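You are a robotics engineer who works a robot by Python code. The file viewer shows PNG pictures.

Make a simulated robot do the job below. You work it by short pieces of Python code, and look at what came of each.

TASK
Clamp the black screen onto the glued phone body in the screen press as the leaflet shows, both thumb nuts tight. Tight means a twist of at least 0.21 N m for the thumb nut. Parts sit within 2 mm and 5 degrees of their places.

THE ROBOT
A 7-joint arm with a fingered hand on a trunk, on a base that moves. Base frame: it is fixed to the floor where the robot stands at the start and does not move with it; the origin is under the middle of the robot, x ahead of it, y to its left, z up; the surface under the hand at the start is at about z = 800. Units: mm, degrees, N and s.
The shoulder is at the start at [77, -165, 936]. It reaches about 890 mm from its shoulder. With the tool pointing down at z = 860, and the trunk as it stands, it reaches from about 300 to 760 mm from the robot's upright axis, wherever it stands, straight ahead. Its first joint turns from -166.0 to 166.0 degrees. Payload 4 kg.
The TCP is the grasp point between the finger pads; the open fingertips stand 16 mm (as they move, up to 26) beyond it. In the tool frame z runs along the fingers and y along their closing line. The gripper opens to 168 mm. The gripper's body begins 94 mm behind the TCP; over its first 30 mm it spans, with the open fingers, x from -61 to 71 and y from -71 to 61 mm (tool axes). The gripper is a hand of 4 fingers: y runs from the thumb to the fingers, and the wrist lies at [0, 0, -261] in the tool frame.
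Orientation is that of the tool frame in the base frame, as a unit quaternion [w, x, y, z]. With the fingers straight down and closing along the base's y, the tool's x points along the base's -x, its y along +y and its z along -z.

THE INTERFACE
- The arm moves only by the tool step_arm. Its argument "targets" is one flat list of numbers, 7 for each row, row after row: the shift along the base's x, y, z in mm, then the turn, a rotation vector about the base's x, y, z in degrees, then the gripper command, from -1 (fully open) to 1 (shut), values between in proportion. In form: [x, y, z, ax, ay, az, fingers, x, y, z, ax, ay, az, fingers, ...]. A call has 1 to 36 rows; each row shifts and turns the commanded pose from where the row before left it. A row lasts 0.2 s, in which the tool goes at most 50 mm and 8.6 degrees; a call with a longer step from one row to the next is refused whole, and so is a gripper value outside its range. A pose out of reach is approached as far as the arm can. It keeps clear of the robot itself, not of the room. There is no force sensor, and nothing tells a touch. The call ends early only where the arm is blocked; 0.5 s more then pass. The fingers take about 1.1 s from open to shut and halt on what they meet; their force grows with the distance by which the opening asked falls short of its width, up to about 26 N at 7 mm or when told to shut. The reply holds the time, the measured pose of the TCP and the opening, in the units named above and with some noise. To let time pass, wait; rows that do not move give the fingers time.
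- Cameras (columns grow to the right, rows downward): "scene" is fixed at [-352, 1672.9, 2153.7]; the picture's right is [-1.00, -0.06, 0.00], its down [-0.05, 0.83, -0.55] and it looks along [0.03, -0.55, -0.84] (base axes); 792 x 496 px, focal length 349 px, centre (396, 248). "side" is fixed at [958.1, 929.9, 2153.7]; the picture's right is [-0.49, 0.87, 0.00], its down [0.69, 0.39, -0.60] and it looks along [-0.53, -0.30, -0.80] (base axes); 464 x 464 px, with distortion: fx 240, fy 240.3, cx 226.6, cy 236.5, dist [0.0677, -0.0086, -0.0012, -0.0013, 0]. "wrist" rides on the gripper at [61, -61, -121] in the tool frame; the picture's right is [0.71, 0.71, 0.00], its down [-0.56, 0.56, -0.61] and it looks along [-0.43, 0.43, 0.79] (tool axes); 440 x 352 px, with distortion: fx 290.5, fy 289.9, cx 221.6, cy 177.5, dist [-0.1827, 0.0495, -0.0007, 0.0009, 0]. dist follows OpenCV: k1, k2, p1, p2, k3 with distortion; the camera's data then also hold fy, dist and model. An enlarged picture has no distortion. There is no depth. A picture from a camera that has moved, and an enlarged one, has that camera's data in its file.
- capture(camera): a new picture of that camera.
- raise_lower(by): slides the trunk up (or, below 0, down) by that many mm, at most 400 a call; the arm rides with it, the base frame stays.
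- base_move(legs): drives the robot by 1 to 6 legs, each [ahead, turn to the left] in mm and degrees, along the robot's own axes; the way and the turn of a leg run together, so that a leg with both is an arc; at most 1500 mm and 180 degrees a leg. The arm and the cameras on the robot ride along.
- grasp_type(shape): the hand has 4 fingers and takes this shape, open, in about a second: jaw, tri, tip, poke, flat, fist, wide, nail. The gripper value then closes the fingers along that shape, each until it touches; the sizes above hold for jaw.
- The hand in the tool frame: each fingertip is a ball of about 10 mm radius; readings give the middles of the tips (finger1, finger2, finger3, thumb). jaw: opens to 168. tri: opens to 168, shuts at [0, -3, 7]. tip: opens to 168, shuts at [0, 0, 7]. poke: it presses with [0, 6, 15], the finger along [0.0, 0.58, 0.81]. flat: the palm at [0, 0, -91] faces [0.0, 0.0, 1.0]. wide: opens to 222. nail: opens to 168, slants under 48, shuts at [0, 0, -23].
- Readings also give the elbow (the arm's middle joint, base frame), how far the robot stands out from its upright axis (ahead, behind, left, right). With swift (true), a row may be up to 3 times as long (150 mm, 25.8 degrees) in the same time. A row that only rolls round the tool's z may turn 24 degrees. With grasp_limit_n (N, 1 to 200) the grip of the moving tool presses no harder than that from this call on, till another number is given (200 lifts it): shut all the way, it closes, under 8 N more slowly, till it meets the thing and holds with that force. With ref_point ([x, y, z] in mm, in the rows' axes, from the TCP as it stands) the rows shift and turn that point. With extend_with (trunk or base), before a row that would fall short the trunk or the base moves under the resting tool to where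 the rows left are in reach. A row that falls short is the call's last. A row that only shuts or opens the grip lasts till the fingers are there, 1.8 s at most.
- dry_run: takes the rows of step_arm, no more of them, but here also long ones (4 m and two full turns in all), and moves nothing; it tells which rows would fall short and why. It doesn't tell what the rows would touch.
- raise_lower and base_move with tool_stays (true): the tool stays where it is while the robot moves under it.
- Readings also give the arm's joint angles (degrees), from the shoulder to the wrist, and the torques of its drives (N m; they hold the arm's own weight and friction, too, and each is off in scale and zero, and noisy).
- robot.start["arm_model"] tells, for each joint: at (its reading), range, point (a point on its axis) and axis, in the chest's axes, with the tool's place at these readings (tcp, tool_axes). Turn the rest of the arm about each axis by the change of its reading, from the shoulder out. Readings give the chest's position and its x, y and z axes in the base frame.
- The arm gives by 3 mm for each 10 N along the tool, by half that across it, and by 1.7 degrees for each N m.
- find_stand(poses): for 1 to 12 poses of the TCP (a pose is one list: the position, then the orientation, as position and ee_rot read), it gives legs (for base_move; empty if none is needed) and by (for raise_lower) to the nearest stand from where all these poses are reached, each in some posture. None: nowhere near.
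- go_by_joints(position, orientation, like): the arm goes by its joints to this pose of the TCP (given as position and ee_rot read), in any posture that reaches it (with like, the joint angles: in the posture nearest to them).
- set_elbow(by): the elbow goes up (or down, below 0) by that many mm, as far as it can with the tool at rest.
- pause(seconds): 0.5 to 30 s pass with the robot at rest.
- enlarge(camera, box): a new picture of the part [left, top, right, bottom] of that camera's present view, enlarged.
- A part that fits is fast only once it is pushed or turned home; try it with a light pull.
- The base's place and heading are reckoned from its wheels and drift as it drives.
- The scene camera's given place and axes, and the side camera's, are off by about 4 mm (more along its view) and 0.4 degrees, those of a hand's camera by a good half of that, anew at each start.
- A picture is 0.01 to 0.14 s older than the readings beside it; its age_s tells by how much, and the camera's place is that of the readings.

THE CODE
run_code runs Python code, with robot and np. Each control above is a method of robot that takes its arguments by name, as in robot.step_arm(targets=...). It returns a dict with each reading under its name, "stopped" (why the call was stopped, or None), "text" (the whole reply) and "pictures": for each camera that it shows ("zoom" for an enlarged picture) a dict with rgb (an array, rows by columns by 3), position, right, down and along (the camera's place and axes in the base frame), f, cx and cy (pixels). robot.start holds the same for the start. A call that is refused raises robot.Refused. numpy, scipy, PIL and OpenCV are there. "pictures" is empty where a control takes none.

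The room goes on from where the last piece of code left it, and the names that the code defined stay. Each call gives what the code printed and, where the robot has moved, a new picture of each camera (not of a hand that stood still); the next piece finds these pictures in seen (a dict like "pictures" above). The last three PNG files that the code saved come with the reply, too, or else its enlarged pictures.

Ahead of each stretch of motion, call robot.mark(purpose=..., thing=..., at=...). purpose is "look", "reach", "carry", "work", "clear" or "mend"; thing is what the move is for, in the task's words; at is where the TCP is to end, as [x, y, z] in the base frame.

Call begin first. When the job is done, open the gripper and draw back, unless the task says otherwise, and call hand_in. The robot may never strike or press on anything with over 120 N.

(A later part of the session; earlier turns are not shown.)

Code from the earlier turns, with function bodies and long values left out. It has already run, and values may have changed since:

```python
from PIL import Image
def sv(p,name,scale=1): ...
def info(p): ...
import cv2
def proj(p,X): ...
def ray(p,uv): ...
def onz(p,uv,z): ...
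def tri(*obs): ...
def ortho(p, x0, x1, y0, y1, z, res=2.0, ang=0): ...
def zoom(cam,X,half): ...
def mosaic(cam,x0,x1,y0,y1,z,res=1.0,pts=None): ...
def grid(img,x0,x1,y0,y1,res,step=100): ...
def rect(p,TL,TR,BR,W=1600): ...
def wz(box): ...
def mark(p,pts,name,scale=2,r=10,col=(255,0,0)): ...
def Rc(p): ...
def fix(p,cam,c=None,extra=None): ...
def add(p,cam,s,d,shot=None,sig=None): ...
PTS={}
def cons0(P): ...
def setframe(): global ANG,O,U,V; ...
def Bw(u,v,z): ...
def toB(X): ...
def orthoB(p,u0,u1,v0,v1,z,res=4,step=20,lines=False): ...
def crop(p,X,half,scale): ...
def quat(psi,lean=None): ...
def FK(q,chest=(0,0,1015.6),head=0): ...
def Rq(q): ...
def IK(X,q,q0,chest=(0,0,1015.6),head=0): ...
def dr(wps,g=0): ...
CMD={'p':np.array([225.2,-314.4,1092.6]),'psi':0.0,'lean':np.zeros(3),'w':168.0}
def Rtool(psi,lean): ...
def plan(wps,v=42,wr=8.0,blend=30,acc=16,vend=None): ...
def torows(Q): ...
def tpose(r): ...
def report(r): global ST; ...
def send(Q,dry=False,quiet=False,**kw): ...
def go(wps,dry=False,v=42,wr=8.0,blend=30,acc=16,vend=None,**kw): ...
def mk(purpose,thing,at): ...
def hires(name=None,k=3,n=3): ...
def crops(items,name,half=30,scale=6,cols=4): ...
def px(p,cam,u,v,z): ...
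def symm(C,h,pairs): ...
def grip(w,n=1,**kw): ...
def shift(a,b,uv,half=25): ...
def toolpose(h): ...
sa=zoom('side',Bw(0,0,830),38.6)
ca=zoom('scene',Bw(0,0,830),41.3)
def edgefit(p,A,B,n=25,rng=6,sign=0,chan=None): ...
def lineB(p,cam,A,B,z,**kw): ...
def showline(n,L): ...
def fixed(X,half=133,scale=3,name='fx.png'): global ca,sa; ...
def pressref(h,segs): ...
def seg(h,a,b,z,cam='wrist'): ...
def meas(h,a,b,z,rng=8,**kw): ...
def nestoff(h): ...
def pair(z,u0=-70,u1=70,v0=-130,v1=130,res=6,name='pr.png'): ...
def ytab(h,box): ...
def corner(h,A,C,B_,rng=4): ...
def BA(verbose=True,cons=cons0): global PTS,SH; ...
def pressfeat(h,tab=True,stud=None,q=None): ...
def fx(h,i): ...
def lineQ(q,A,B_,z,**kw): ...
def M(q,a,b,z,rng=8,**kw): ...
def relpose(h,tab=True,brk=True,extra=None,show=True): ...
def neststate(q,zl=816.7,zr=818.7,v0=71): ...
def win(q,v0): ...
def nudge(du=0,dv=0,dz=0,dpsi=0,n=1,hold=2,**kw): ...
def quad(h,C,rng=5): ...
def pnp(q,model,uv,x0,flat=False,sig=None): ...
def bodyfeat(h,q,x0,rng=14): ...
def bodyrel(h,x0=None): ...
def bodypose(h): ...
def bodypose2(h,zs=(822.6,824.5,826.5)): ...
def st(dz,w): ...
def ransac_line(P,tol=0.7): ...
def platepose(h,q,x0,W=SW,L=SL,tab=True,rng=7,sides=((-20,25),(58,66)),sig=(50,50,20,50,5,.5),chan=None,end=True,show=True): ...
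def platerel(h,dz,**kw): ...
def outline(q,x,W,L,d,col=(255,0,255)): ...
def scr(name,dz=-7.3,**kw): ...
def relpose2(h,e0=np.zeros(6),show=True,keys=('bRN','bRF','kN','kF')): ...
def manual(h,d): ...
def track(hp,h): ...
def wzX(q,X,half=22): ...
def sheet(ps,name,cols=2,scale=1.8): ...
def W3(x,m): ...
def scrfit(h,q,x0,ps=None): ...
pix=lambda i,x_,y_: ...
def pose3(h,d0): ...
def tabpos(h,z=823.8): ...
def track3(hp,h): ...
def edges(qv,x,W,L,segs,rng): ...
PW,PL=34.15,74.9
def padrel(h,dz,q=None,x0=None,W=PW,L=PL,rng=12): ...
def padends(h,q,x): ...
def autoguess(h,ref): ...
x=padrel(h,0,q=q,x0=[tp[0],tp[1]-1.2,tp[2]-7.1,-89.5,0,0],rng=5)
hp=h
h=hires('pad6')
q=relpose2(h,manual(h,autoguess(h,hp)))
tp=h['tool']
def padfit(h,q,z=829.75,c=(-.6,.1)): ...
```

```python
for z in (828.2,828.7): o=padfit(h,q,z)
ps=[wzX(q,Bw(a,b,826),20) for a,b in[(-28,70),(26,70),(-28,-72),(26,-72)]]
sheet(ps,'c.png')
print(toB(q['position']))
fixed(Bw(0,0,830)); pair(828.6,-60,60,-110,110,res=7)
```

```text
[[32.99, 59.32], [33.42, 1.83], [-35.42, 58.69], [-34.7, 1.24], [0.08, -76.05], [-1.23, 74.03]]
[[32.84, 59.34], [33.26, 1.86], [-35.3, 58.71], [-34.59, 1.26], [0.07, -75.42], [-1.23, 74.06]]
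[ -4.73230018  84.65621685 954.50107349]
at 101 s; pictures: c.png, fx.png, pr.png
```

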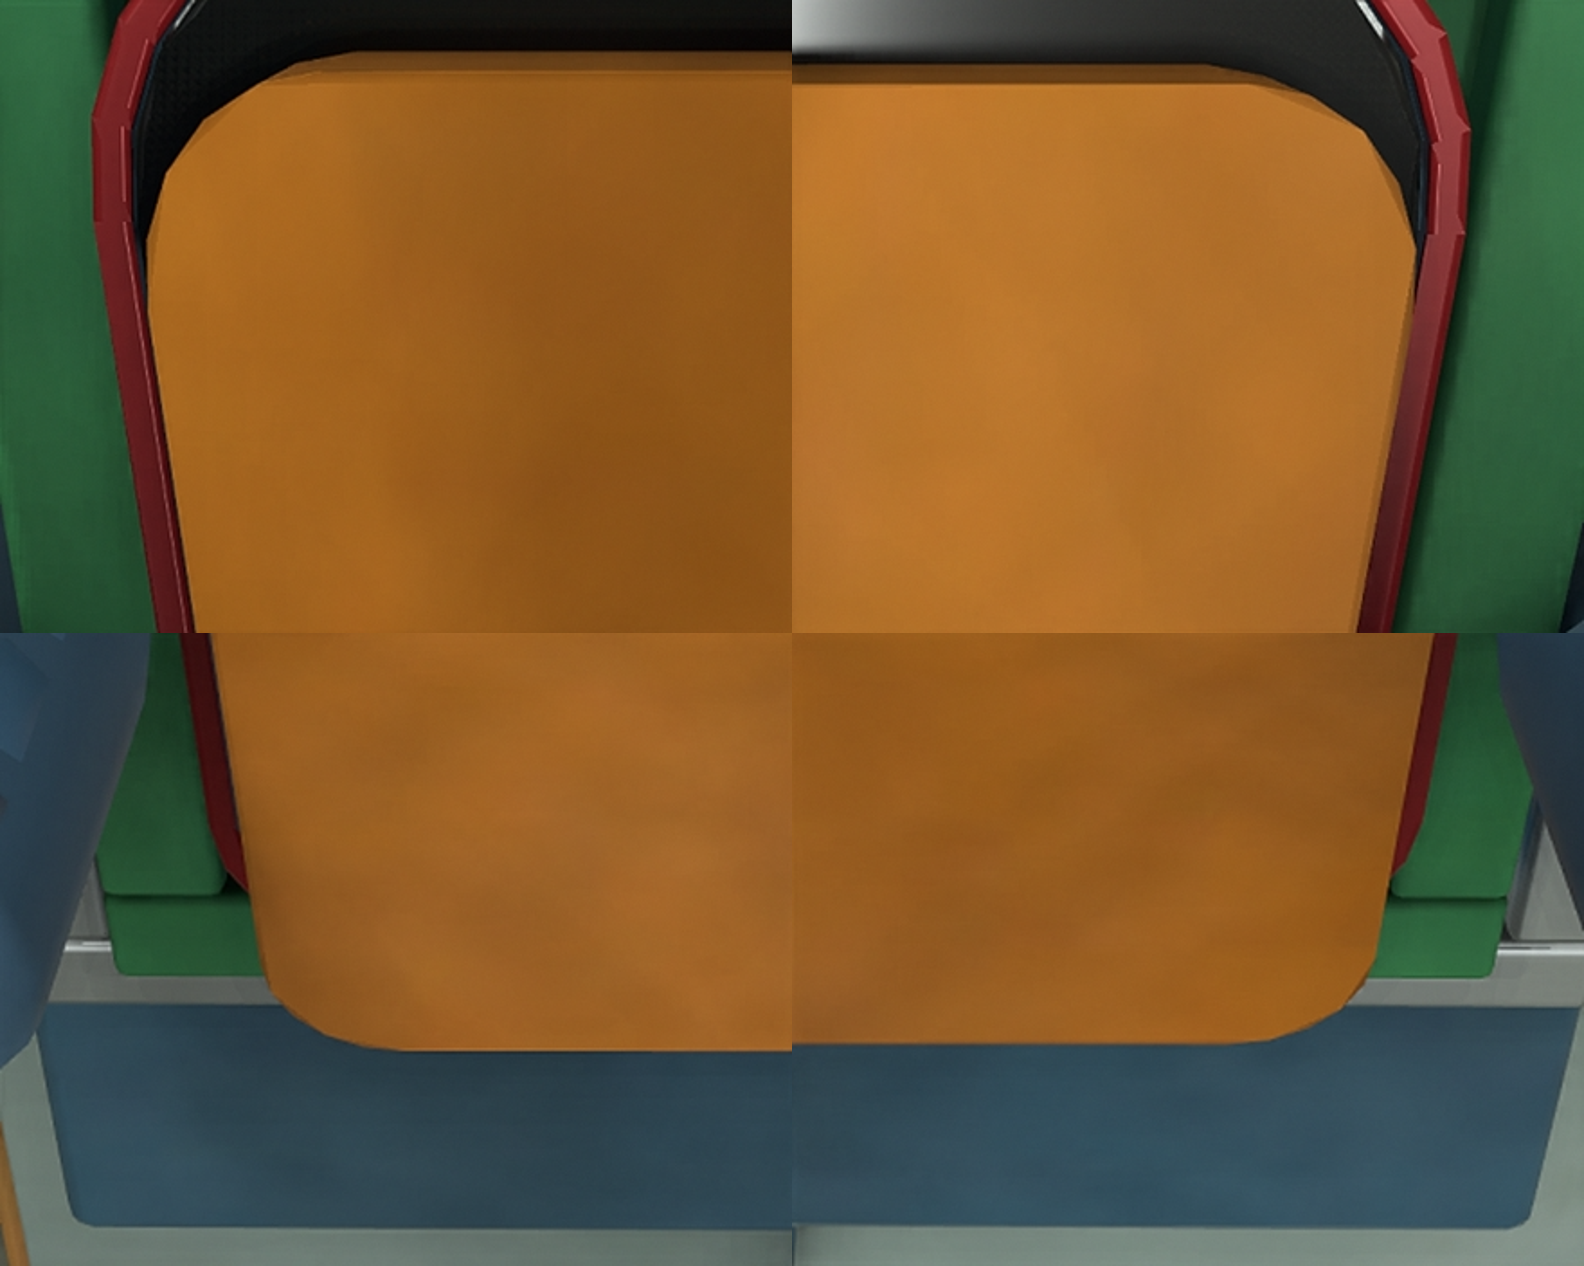

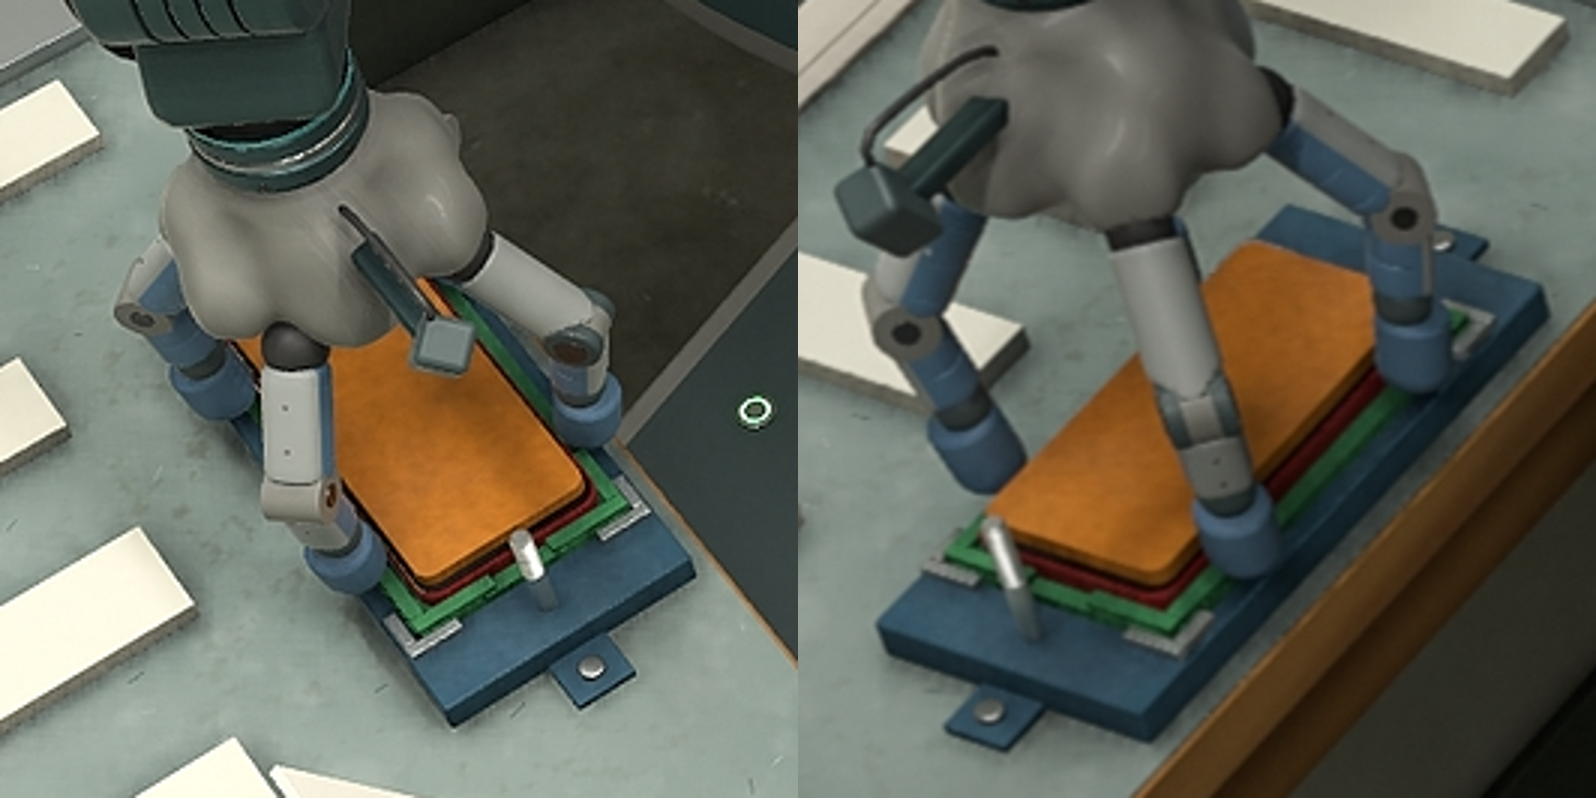

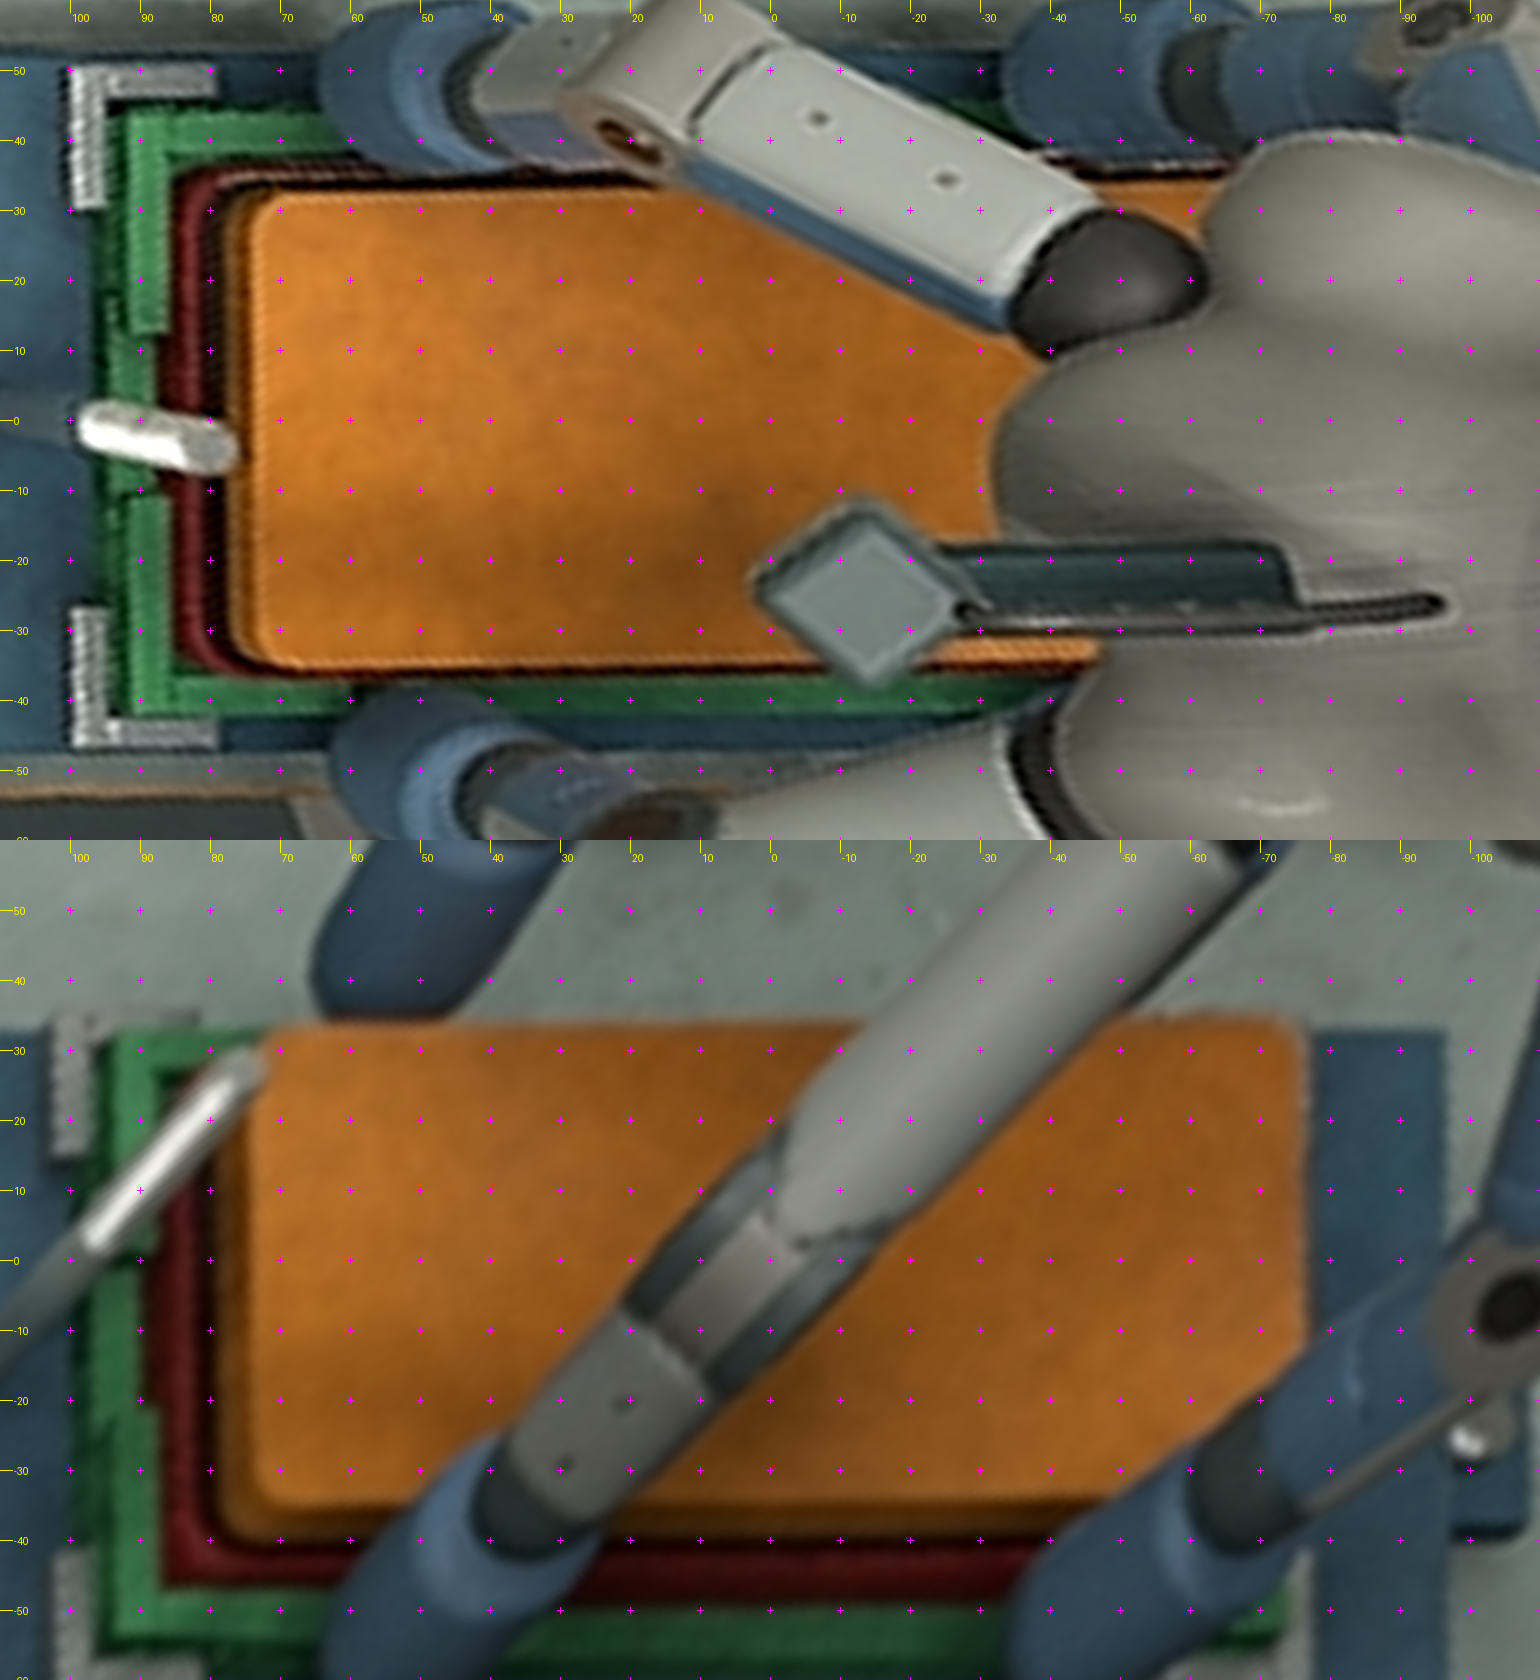

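```python
mk('mend','orange pad',CMD['p']+2.5*V+[0,0,1.6])
nudge(dz=1.6,n=1,hold=0,quiet=True)
grip(96.5,n=4,grasp_limit_n=5)
hp=h; h=hires('pad7'); q=relpose2(h,manual(h,autoguess(h,hp))); o=padfit(h,q,828.3)
```

```text
t 103.7 stop None | B [ -1.6   0.3 838.5] err [-0.1 -1.2 -0.5] psi -155.63 / -156.06 lean [-0.05  0.22  0.  ] w 97.6
  q [33.9, -68.8, -1.6, 137.5, -0.1, 44.2, 100.7] tau [-0.04, -0.16, -6.83, -4.93, -0.04, 0.04, -0.04] chest [0.7, 0.1, 1017.1]
  tips [[58.2, -0.4, 6.6], [-0.2, 59.8, 7.2], [-58.6, 0.1, 6.1], [0.1, -58.7, 5.4]]
shot fix [ 0.15  0.22 -0.3   0.05 -0.01 -0.02] res {'bRN': 0.2, 'bRF': 0.5, 'kN': 0.3, 'kF': 0.3} tool [ -0.78   0.37 837.63] cmd [ -1.5   1.5 839. ]
[[33.57, 59.24], [33.82, 1.75], [-35.12, 58.73], [-34.3, 1.34], [0.1, -77.13], [-1.29, 76.02]]
at 104 s; pictures: scene, wrist, side, 830_zoom.png, 831_zoom.png, 832_zoom.png
```

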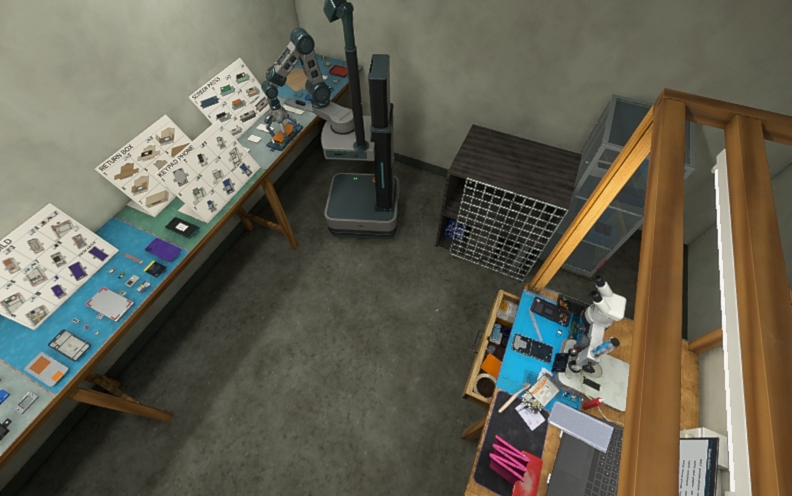

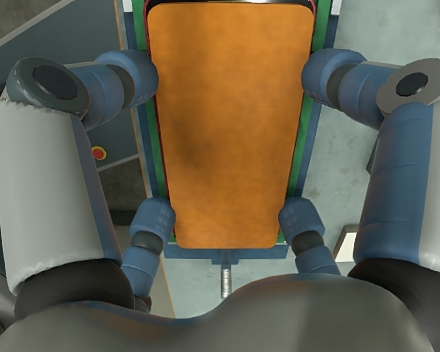

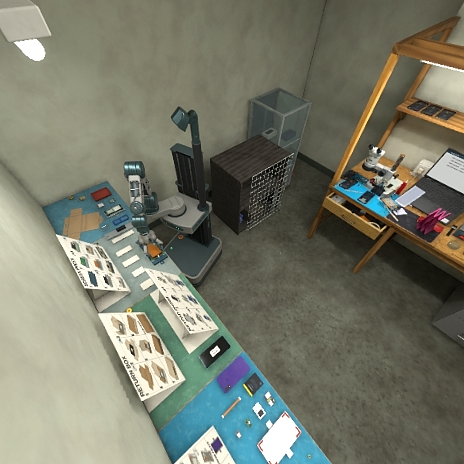

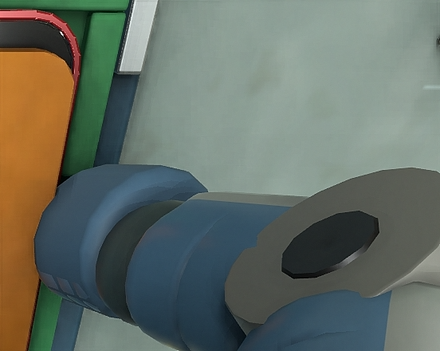

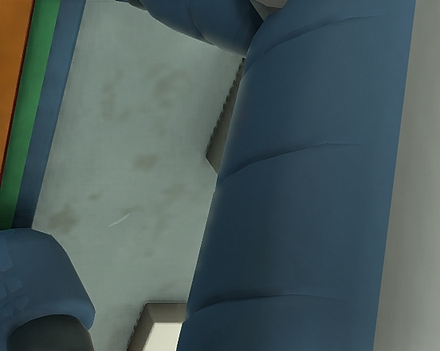

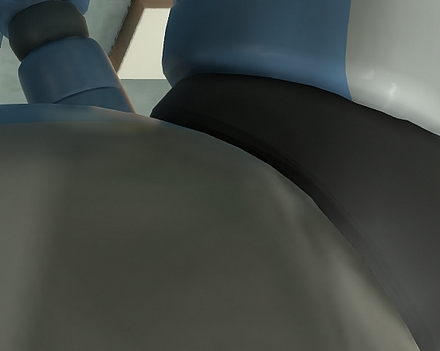

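```python
def padnear(q,z=828.3):
    p=wzX(q,Bw(20,72,826),20); r_=p['rgb'].astype(int); out=[]
    m=((r_[...,0]>90)&(r_[...,1]>0.45*r_[...,0])&(r_[...,1]<0.78*r_[...,0])&(r_[...,2]<0.45*r_[...,0]))
    red=(r_[...,0]>70)&(r_[...,1]<0.5*r_[...,0])&(r_[...,2]>0.8*r_[...,1])
    for c in (40,100,160):
        y=np.argmax(m[:,c-3:c+4].all(1)&np.roll(m[:,c],-5)); yr=np.where(red[:y,c])[0]
        out.append((toB(onz(p,(c,y),z-5))[1], toB(onz(p,(c,yr.max()+1),822.9))[1] if len(yr) else np.nan))
    print('pad foot v / rim inner v',np.round(out,2).tolist()); sv(p,'c.png',2); return p
padnear(q,829)
```

```text
pad foot v / rim inner v [[73.43, nan], [73.42, nan], [73.64, nan]]
at 104 s; pictures: c.png
```

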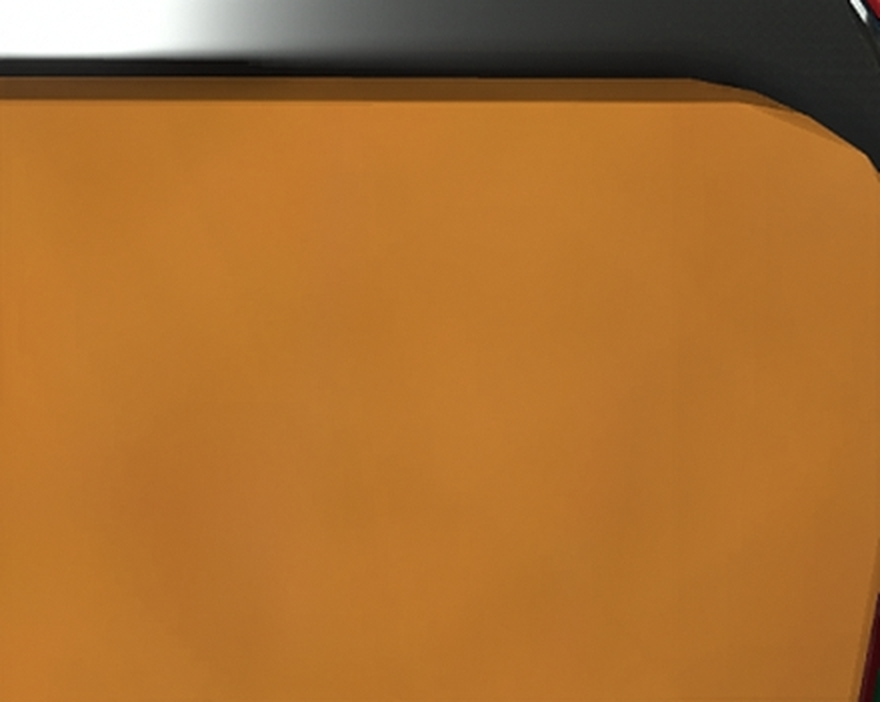

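```python
nudge(dv=2.6,dz=-0.4,n=2,hold=1)
hp=h; h=hires('pad8'); q=relpose2(h,manual(h,autoguess(h,hp))); o=padfit(h,q,828.8,c=(-.6,1)); padnear(q,828.8)
```

```text
t 104.8 stop None | B [ -1.1   1.7 839.6] err [ 0.4 -2.4  1. ] psi -155.63 / -156.06 lean [-0.05  0.22  0.  ] w 97.6
  q [33.6, -68.6, -1.3, 137.2, -0.1, 44.2, 100.9] tau [-0.31, -0.3, -7.13, -5.41, -0.1, -0.3, -0.02] chest [0.6, 0.0, 1017.1]
  tips [[58.2, -0.4, 6.6], [-0.2, 59.8, 7.2], [-58.6, 0.1, 6.1], [0.1, -58.7, 5.4]]
shot fix [-0.24  0.28 -0.51  0.06 -0.01 -0.03] res {'bRN': 0.4, 'bRF': 0.3, 'kN': 0.2, 'kF': 0.2} tool [ -0.48   2.95 837.37] cmd [ -1.5   4.1 838.6]
[[33.4, 60.16], [33.76, 2.66], [-34.71, 59.71], [-34.19, 2.21], [0.05, -73.9], [-1.26, 76.07]]
pad foot v / rim inner v [[76.06, 77.54], [75.91, 77.57], [76.17, 77.61]]
at 105 s; pictures: scene, wrist, side, c.png
```

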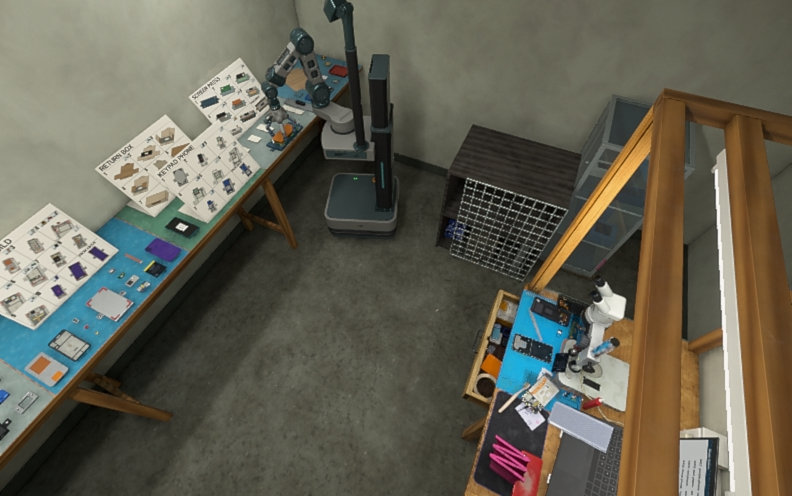

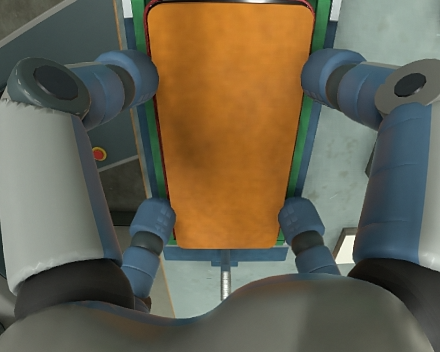

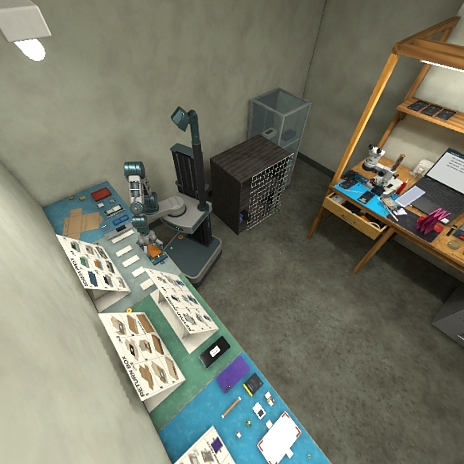

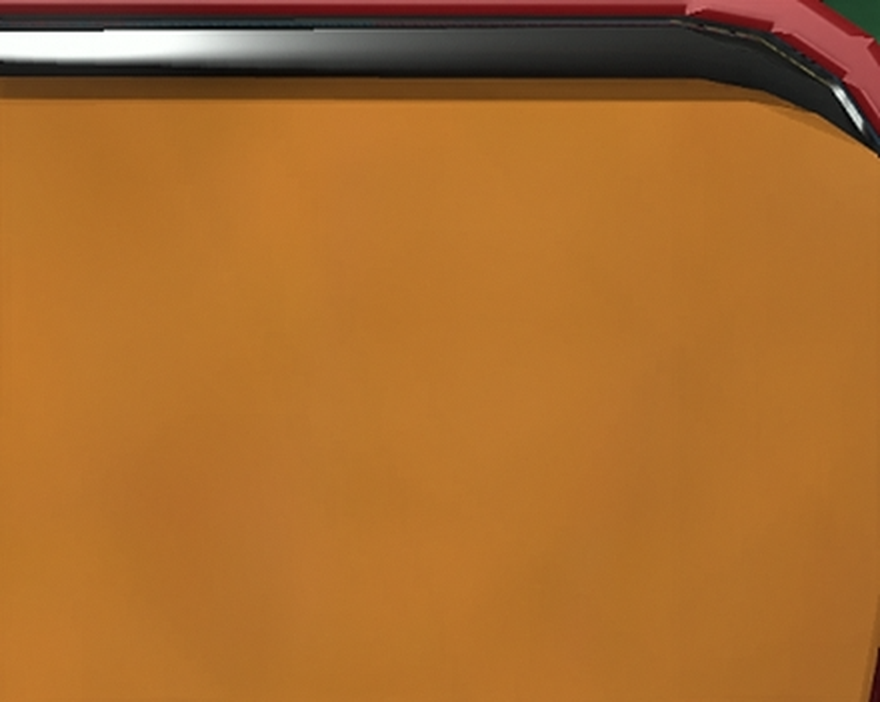

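```python
mk('clear','orange pad',CMD['p']+[0,0,45])
grip(114,n=2)
hp=h; h=hires('pad9'); q=relpose2(h,manual(h,autoguess(h,hp))); o=padfit(h,q,828.3,c=(-.6,.5)); padnear(q,828.3); sv(h,'h.png',.7)
```

```text
t 106.1 stop None | B [ -1.    2.8 837.7] err [ 0.5 -1.3 -0.9] psi -155.63 / -156.06 lean [-0.05  0.22  0.  ] w 114.6
  q [33.6, -68.6, -1.2, 137.3, -0.1, 44.0, 100.9] tau [-0.16, -0.12, -7.19, -5.32, 0.01, 0.05, -0.03] chest [0.7, 0.1, 1017.1]
  tips [[67.4, 0.4, 6.3], [0.4, 67.4, 6.6], [-66.8, 0.1, 6.4], [0.3, -66.9, 6.8]]
shot fix [-0.26 -0.18  0.17 -0.    0.02  0.01] res {'bRN': 0.2, 'bRF': 0.2, 'kN': 0.2, 'kF': 0.2} tool [ -0.43   3.38 836.66] cmd [ -1.5   4.1 838.6]
[[33.14, 59.7], [33.68, 2.18], [-35.15, 59.13], [-34.41, 1.67], [0.03, -73.04], [-1.28, 76.44]]
pad foot v / rim inner v [[76.51, 77.53], [76.59, 77.56], [76.9, 77.55]]
at 106 s; pictures: scene, wrist, side, c.png, h.png
```

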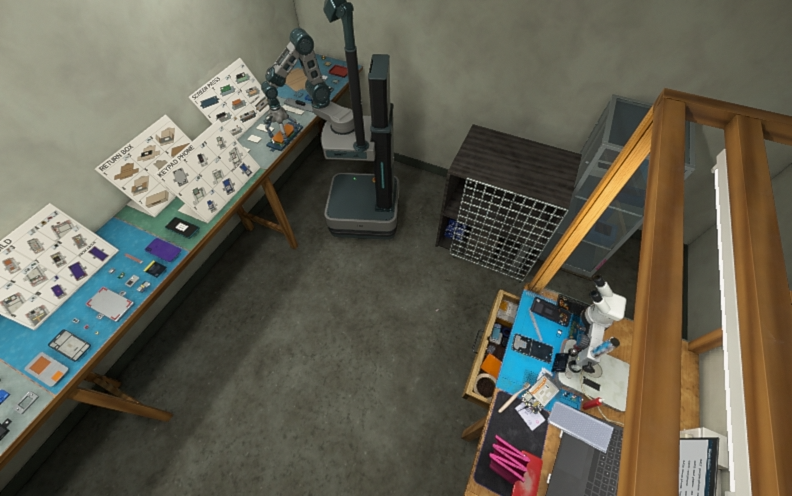

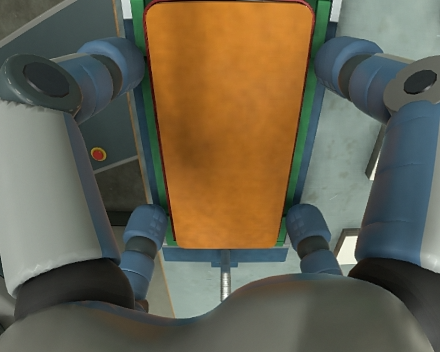

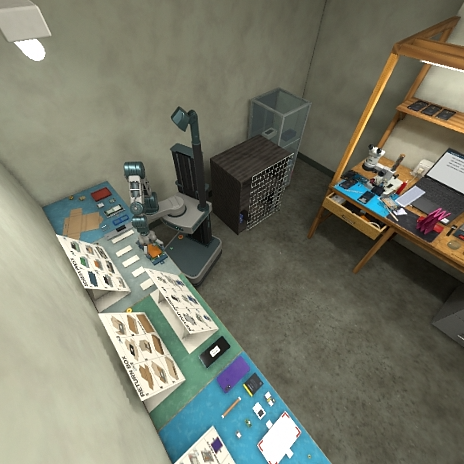

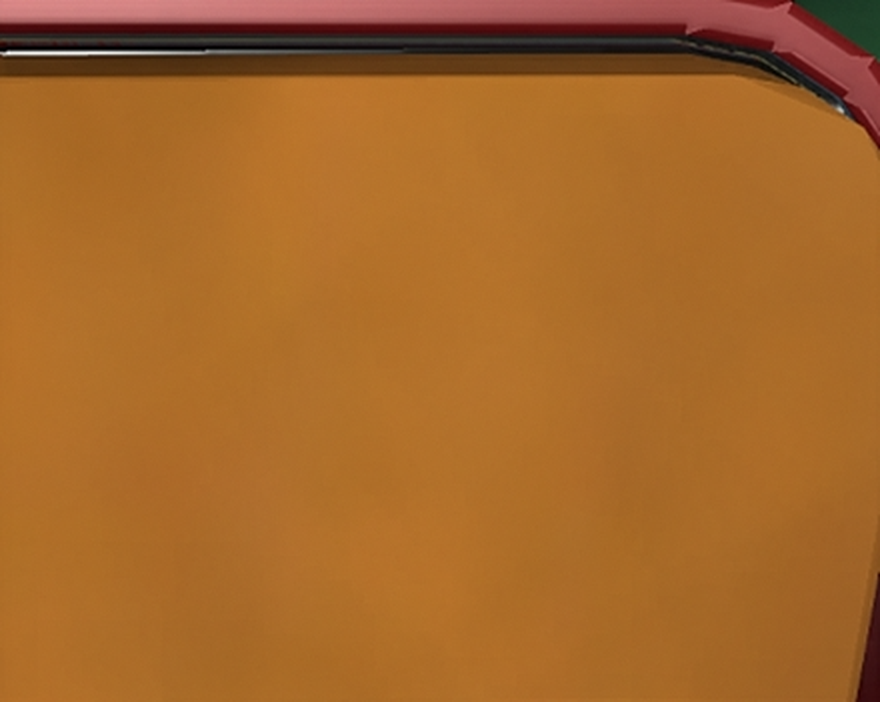

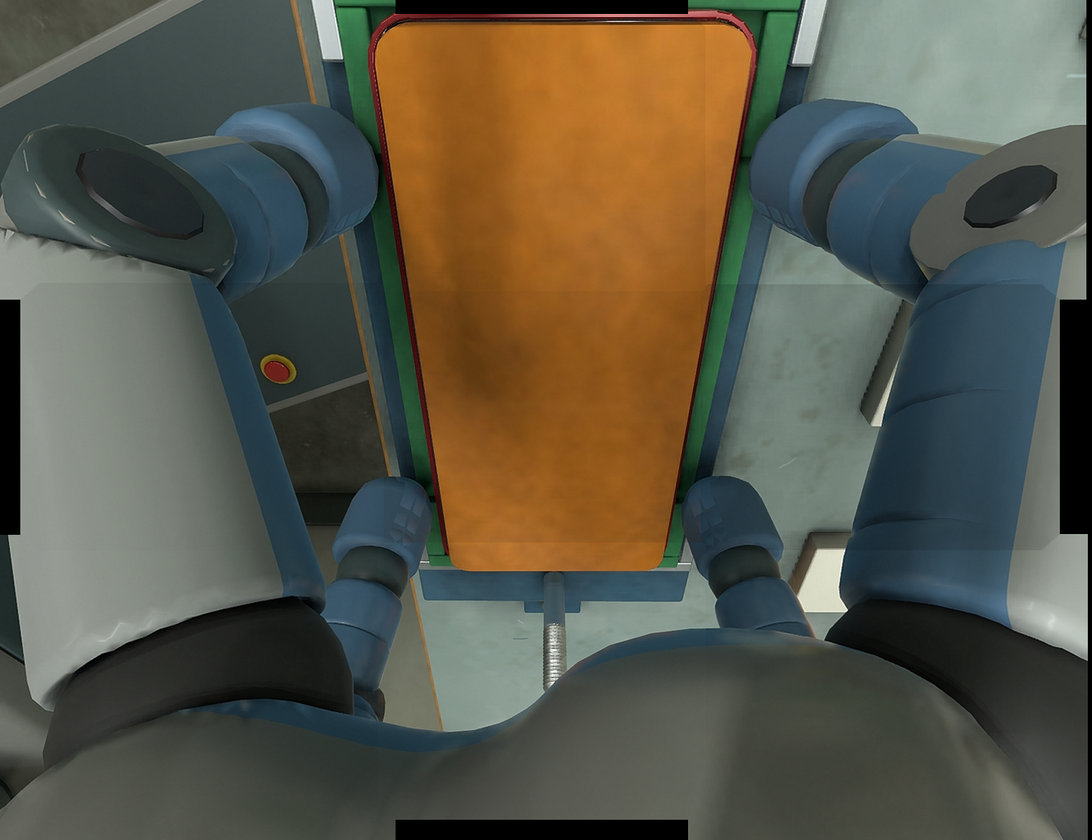

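```python
mk('mend','orange pad',CMD['p']-1.3*V)
grip(96.5,n=3,grasp_limit_n=5,quiet=True)
nudge(dv=-1.4,n=1,hold=1)
hp=h; h=hires('pad10'); q=relpose2(h,manual(h,autoguess(h,hp))); o=padfit(h,q,828.8,c=(-.6,.5)); padnear(q,828.8)
```

```text
t 108.4 stop None | B [ -0.8   3.3 838.6] err [0.7 0.6 0. ] psi -155.63 / -156.06 lean [-0.05  0.22  0.  ] w 98.3
  q [33.7, -68.6, -1.3, 137.2, -0.2, 44.2, 100.7] tau [0.02, 0.2, -6.35, -4.39, 0.15, 0.04, -0.02] chest [0.6, 0.1, 1017.1]
  tips [[59.1, 0.1, 6.1], [0.4, 59.6, 6.3], [-58.6, 0.0, 6.9], [0.2, -58.4, 7.5]]
shot fix [-0.13 -0.19 -0.11  0.    0.    0.04] res {'bRN': 0.2, 'bRF': 0.1, 'kN': 0.4, 'kF': 0.3} tool [ -0.35   2.88 837.44] cmd [ -1.5   2.7 838.6]
[[33.76, 59.6], [34.07, 2.09], [-34.38, 59.25], [-33.87, 1.76], [0.04, -73.56], [-1.28, 76.39]]
pad foot v / rim inner v [[76.23, 77.39], [76.22, 77.43], [76.53, 77.42]]
at 108 s; pictures: scene, wrist, side, c.png
```

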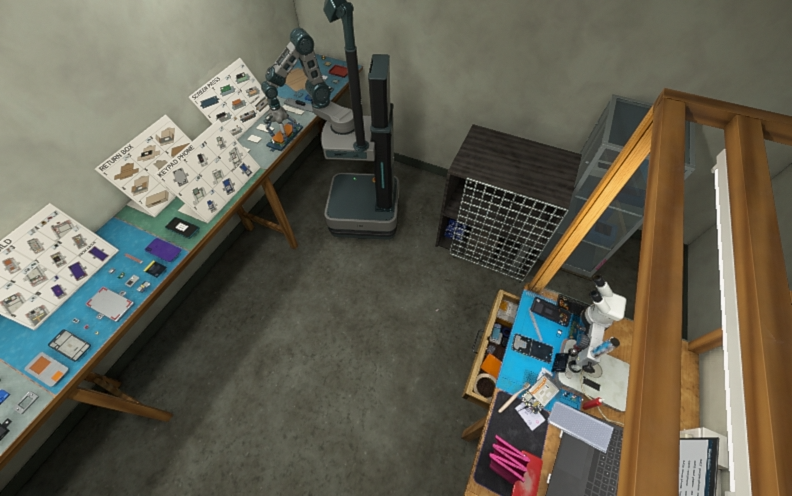

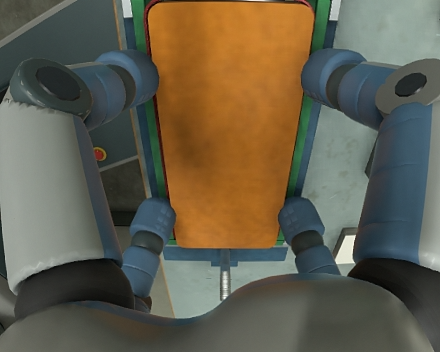

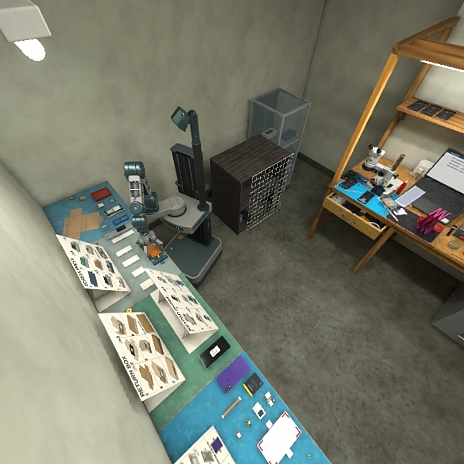

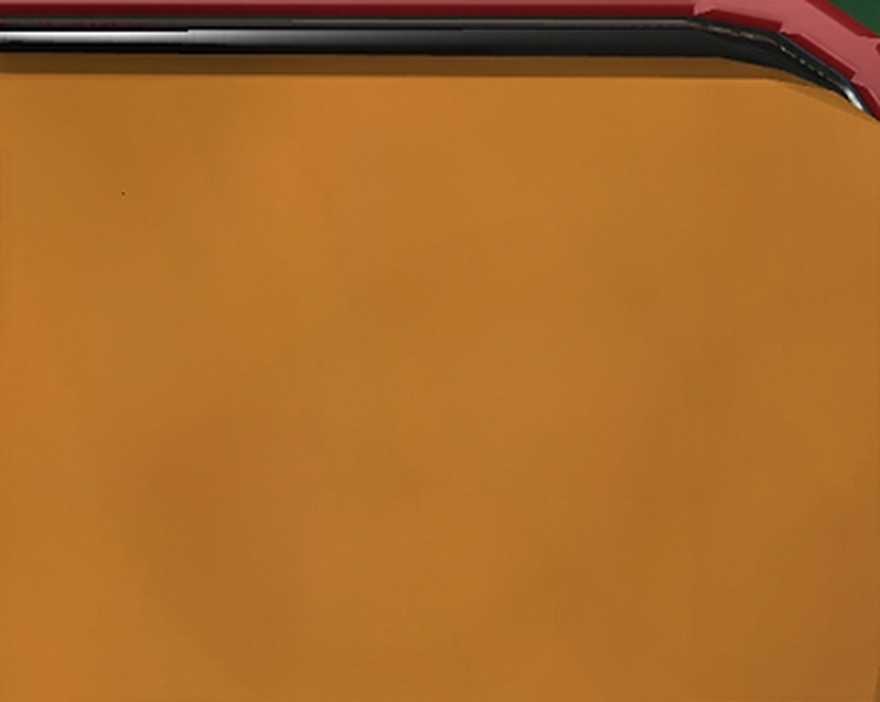

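```python
nudge(dv=-1.0,n=1,hold=1,quiet=True)
mk('clear','orange pad',CMD['p']+[0,0,45])
grip(114,n=2)
hp=h; h=hires('pad11'); q=relpose2(h,manual(h,autoguess(h,hp))); o=padfit(h,q,828.3,c=(-.6,.5)); padnear(q,828.3); sv(h,'h.png',.7)
```

```text
t 110.4 stop None | B [  0.4   1.2 838.4] err [ 1.9 -0.5 -0.2] psi -155.63 / -156.06 lean [-0.05  0.22  0.  ] w 116.6
  q [33.8, -68.6, -1.4, 137.5, -0.1, 43.9, 100.6] tau [-0.18, 0.04, -6.8, -5.23, 0.0, 0.09, -0.03] chest [0.7, 0.1, 1017.1]
  tips [[69.6, 0.1, 7.0], [0.0, 67.1, 7.0], [-67.0, 0.1, 6.9], [-0.2, -67.1, 6.8]]
shot fix [-0.59  0.13 -0.13  0.03  0.02  0.01] res {'bRN': 0.1, 'bRF': 0.3, 'kN': 0.5, 'kF': 0.4} tool [ -0.12   1.1  836.33] cmd [ -1.5   1.7 838.6]
[[33.87, 59.59], [34.33, 2.05], [-34.39, 59.24], [-33.61, 1.81], [0.06, -74.75], [-1.25, 75.23]]
pad foot v / rim inner v [[75.05, nan], [75.08, nan], [75.29, nan]]
at 110 s; pictures: scene, wrist, side, c.png, h.png
```

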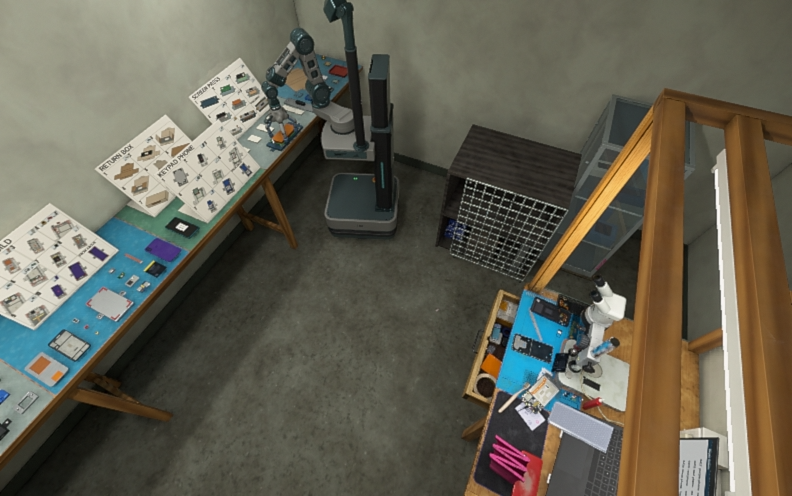

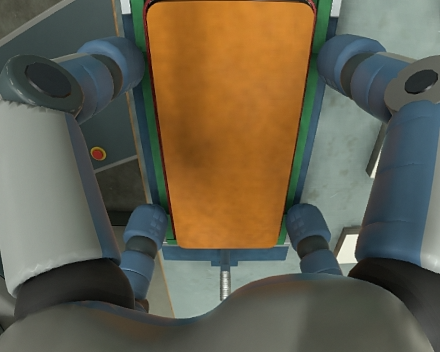

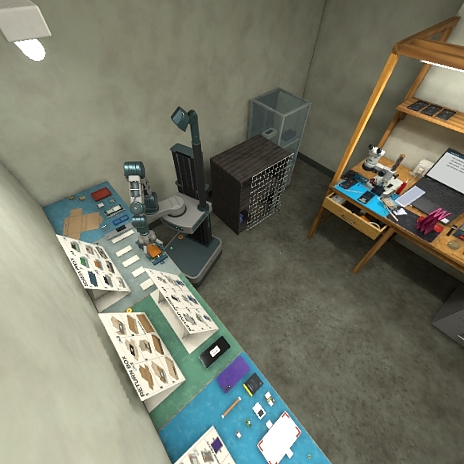

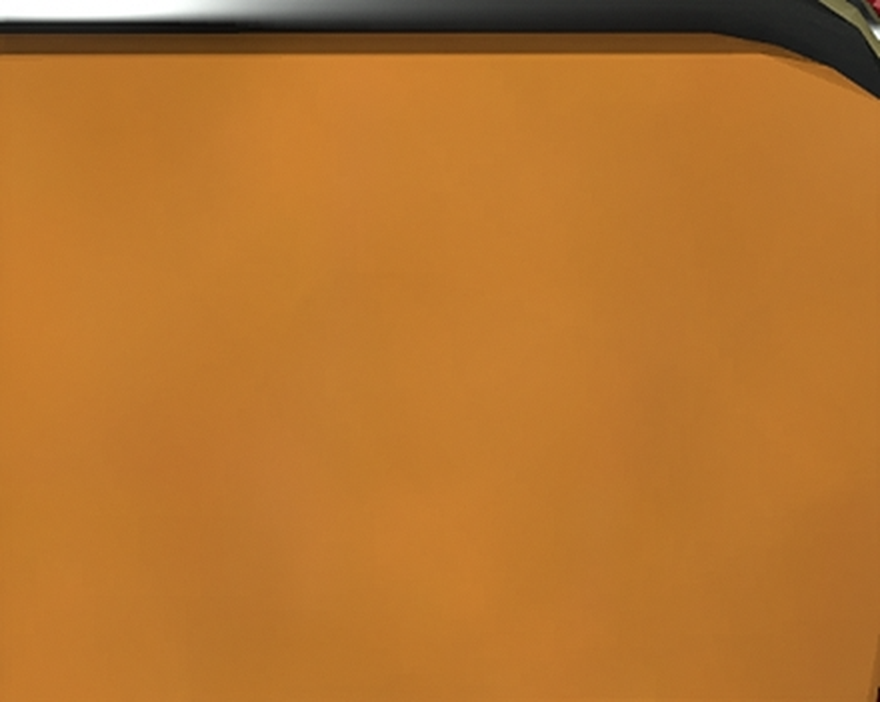

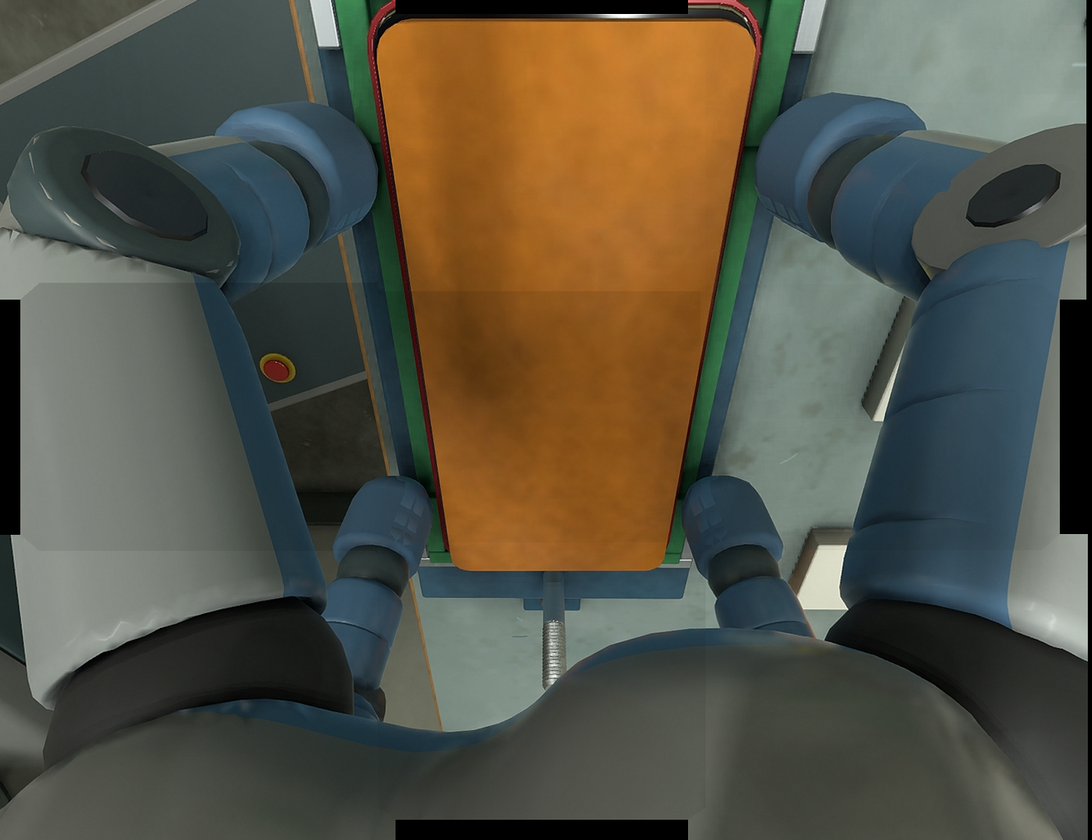

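```python
fixed(Bw(82,-290,815))
def pair2(z,u0,u1,v0,v1,res,name):
    a=orthoB(fix(sa,'side'),u0,u1,v0,v1,z,res,10); b=orthoB(fix(ca,'scene'),u0,u1,v0,v1,z,res,10); return a,b
ims=list(pair2(807.7,-50,215,-345,-245,4,''))+list(pair2(827.7,-50,215,-345,-245,4,''))
o=Image.new('RGB',(ims[0].width*4,ims[0].height))
for i,a in enumerate(ims): o.paste(a,(i*a.width,0))
o.save('pr.png')
```

```text
at 110 s; pictures: fx.png, pr.png
```

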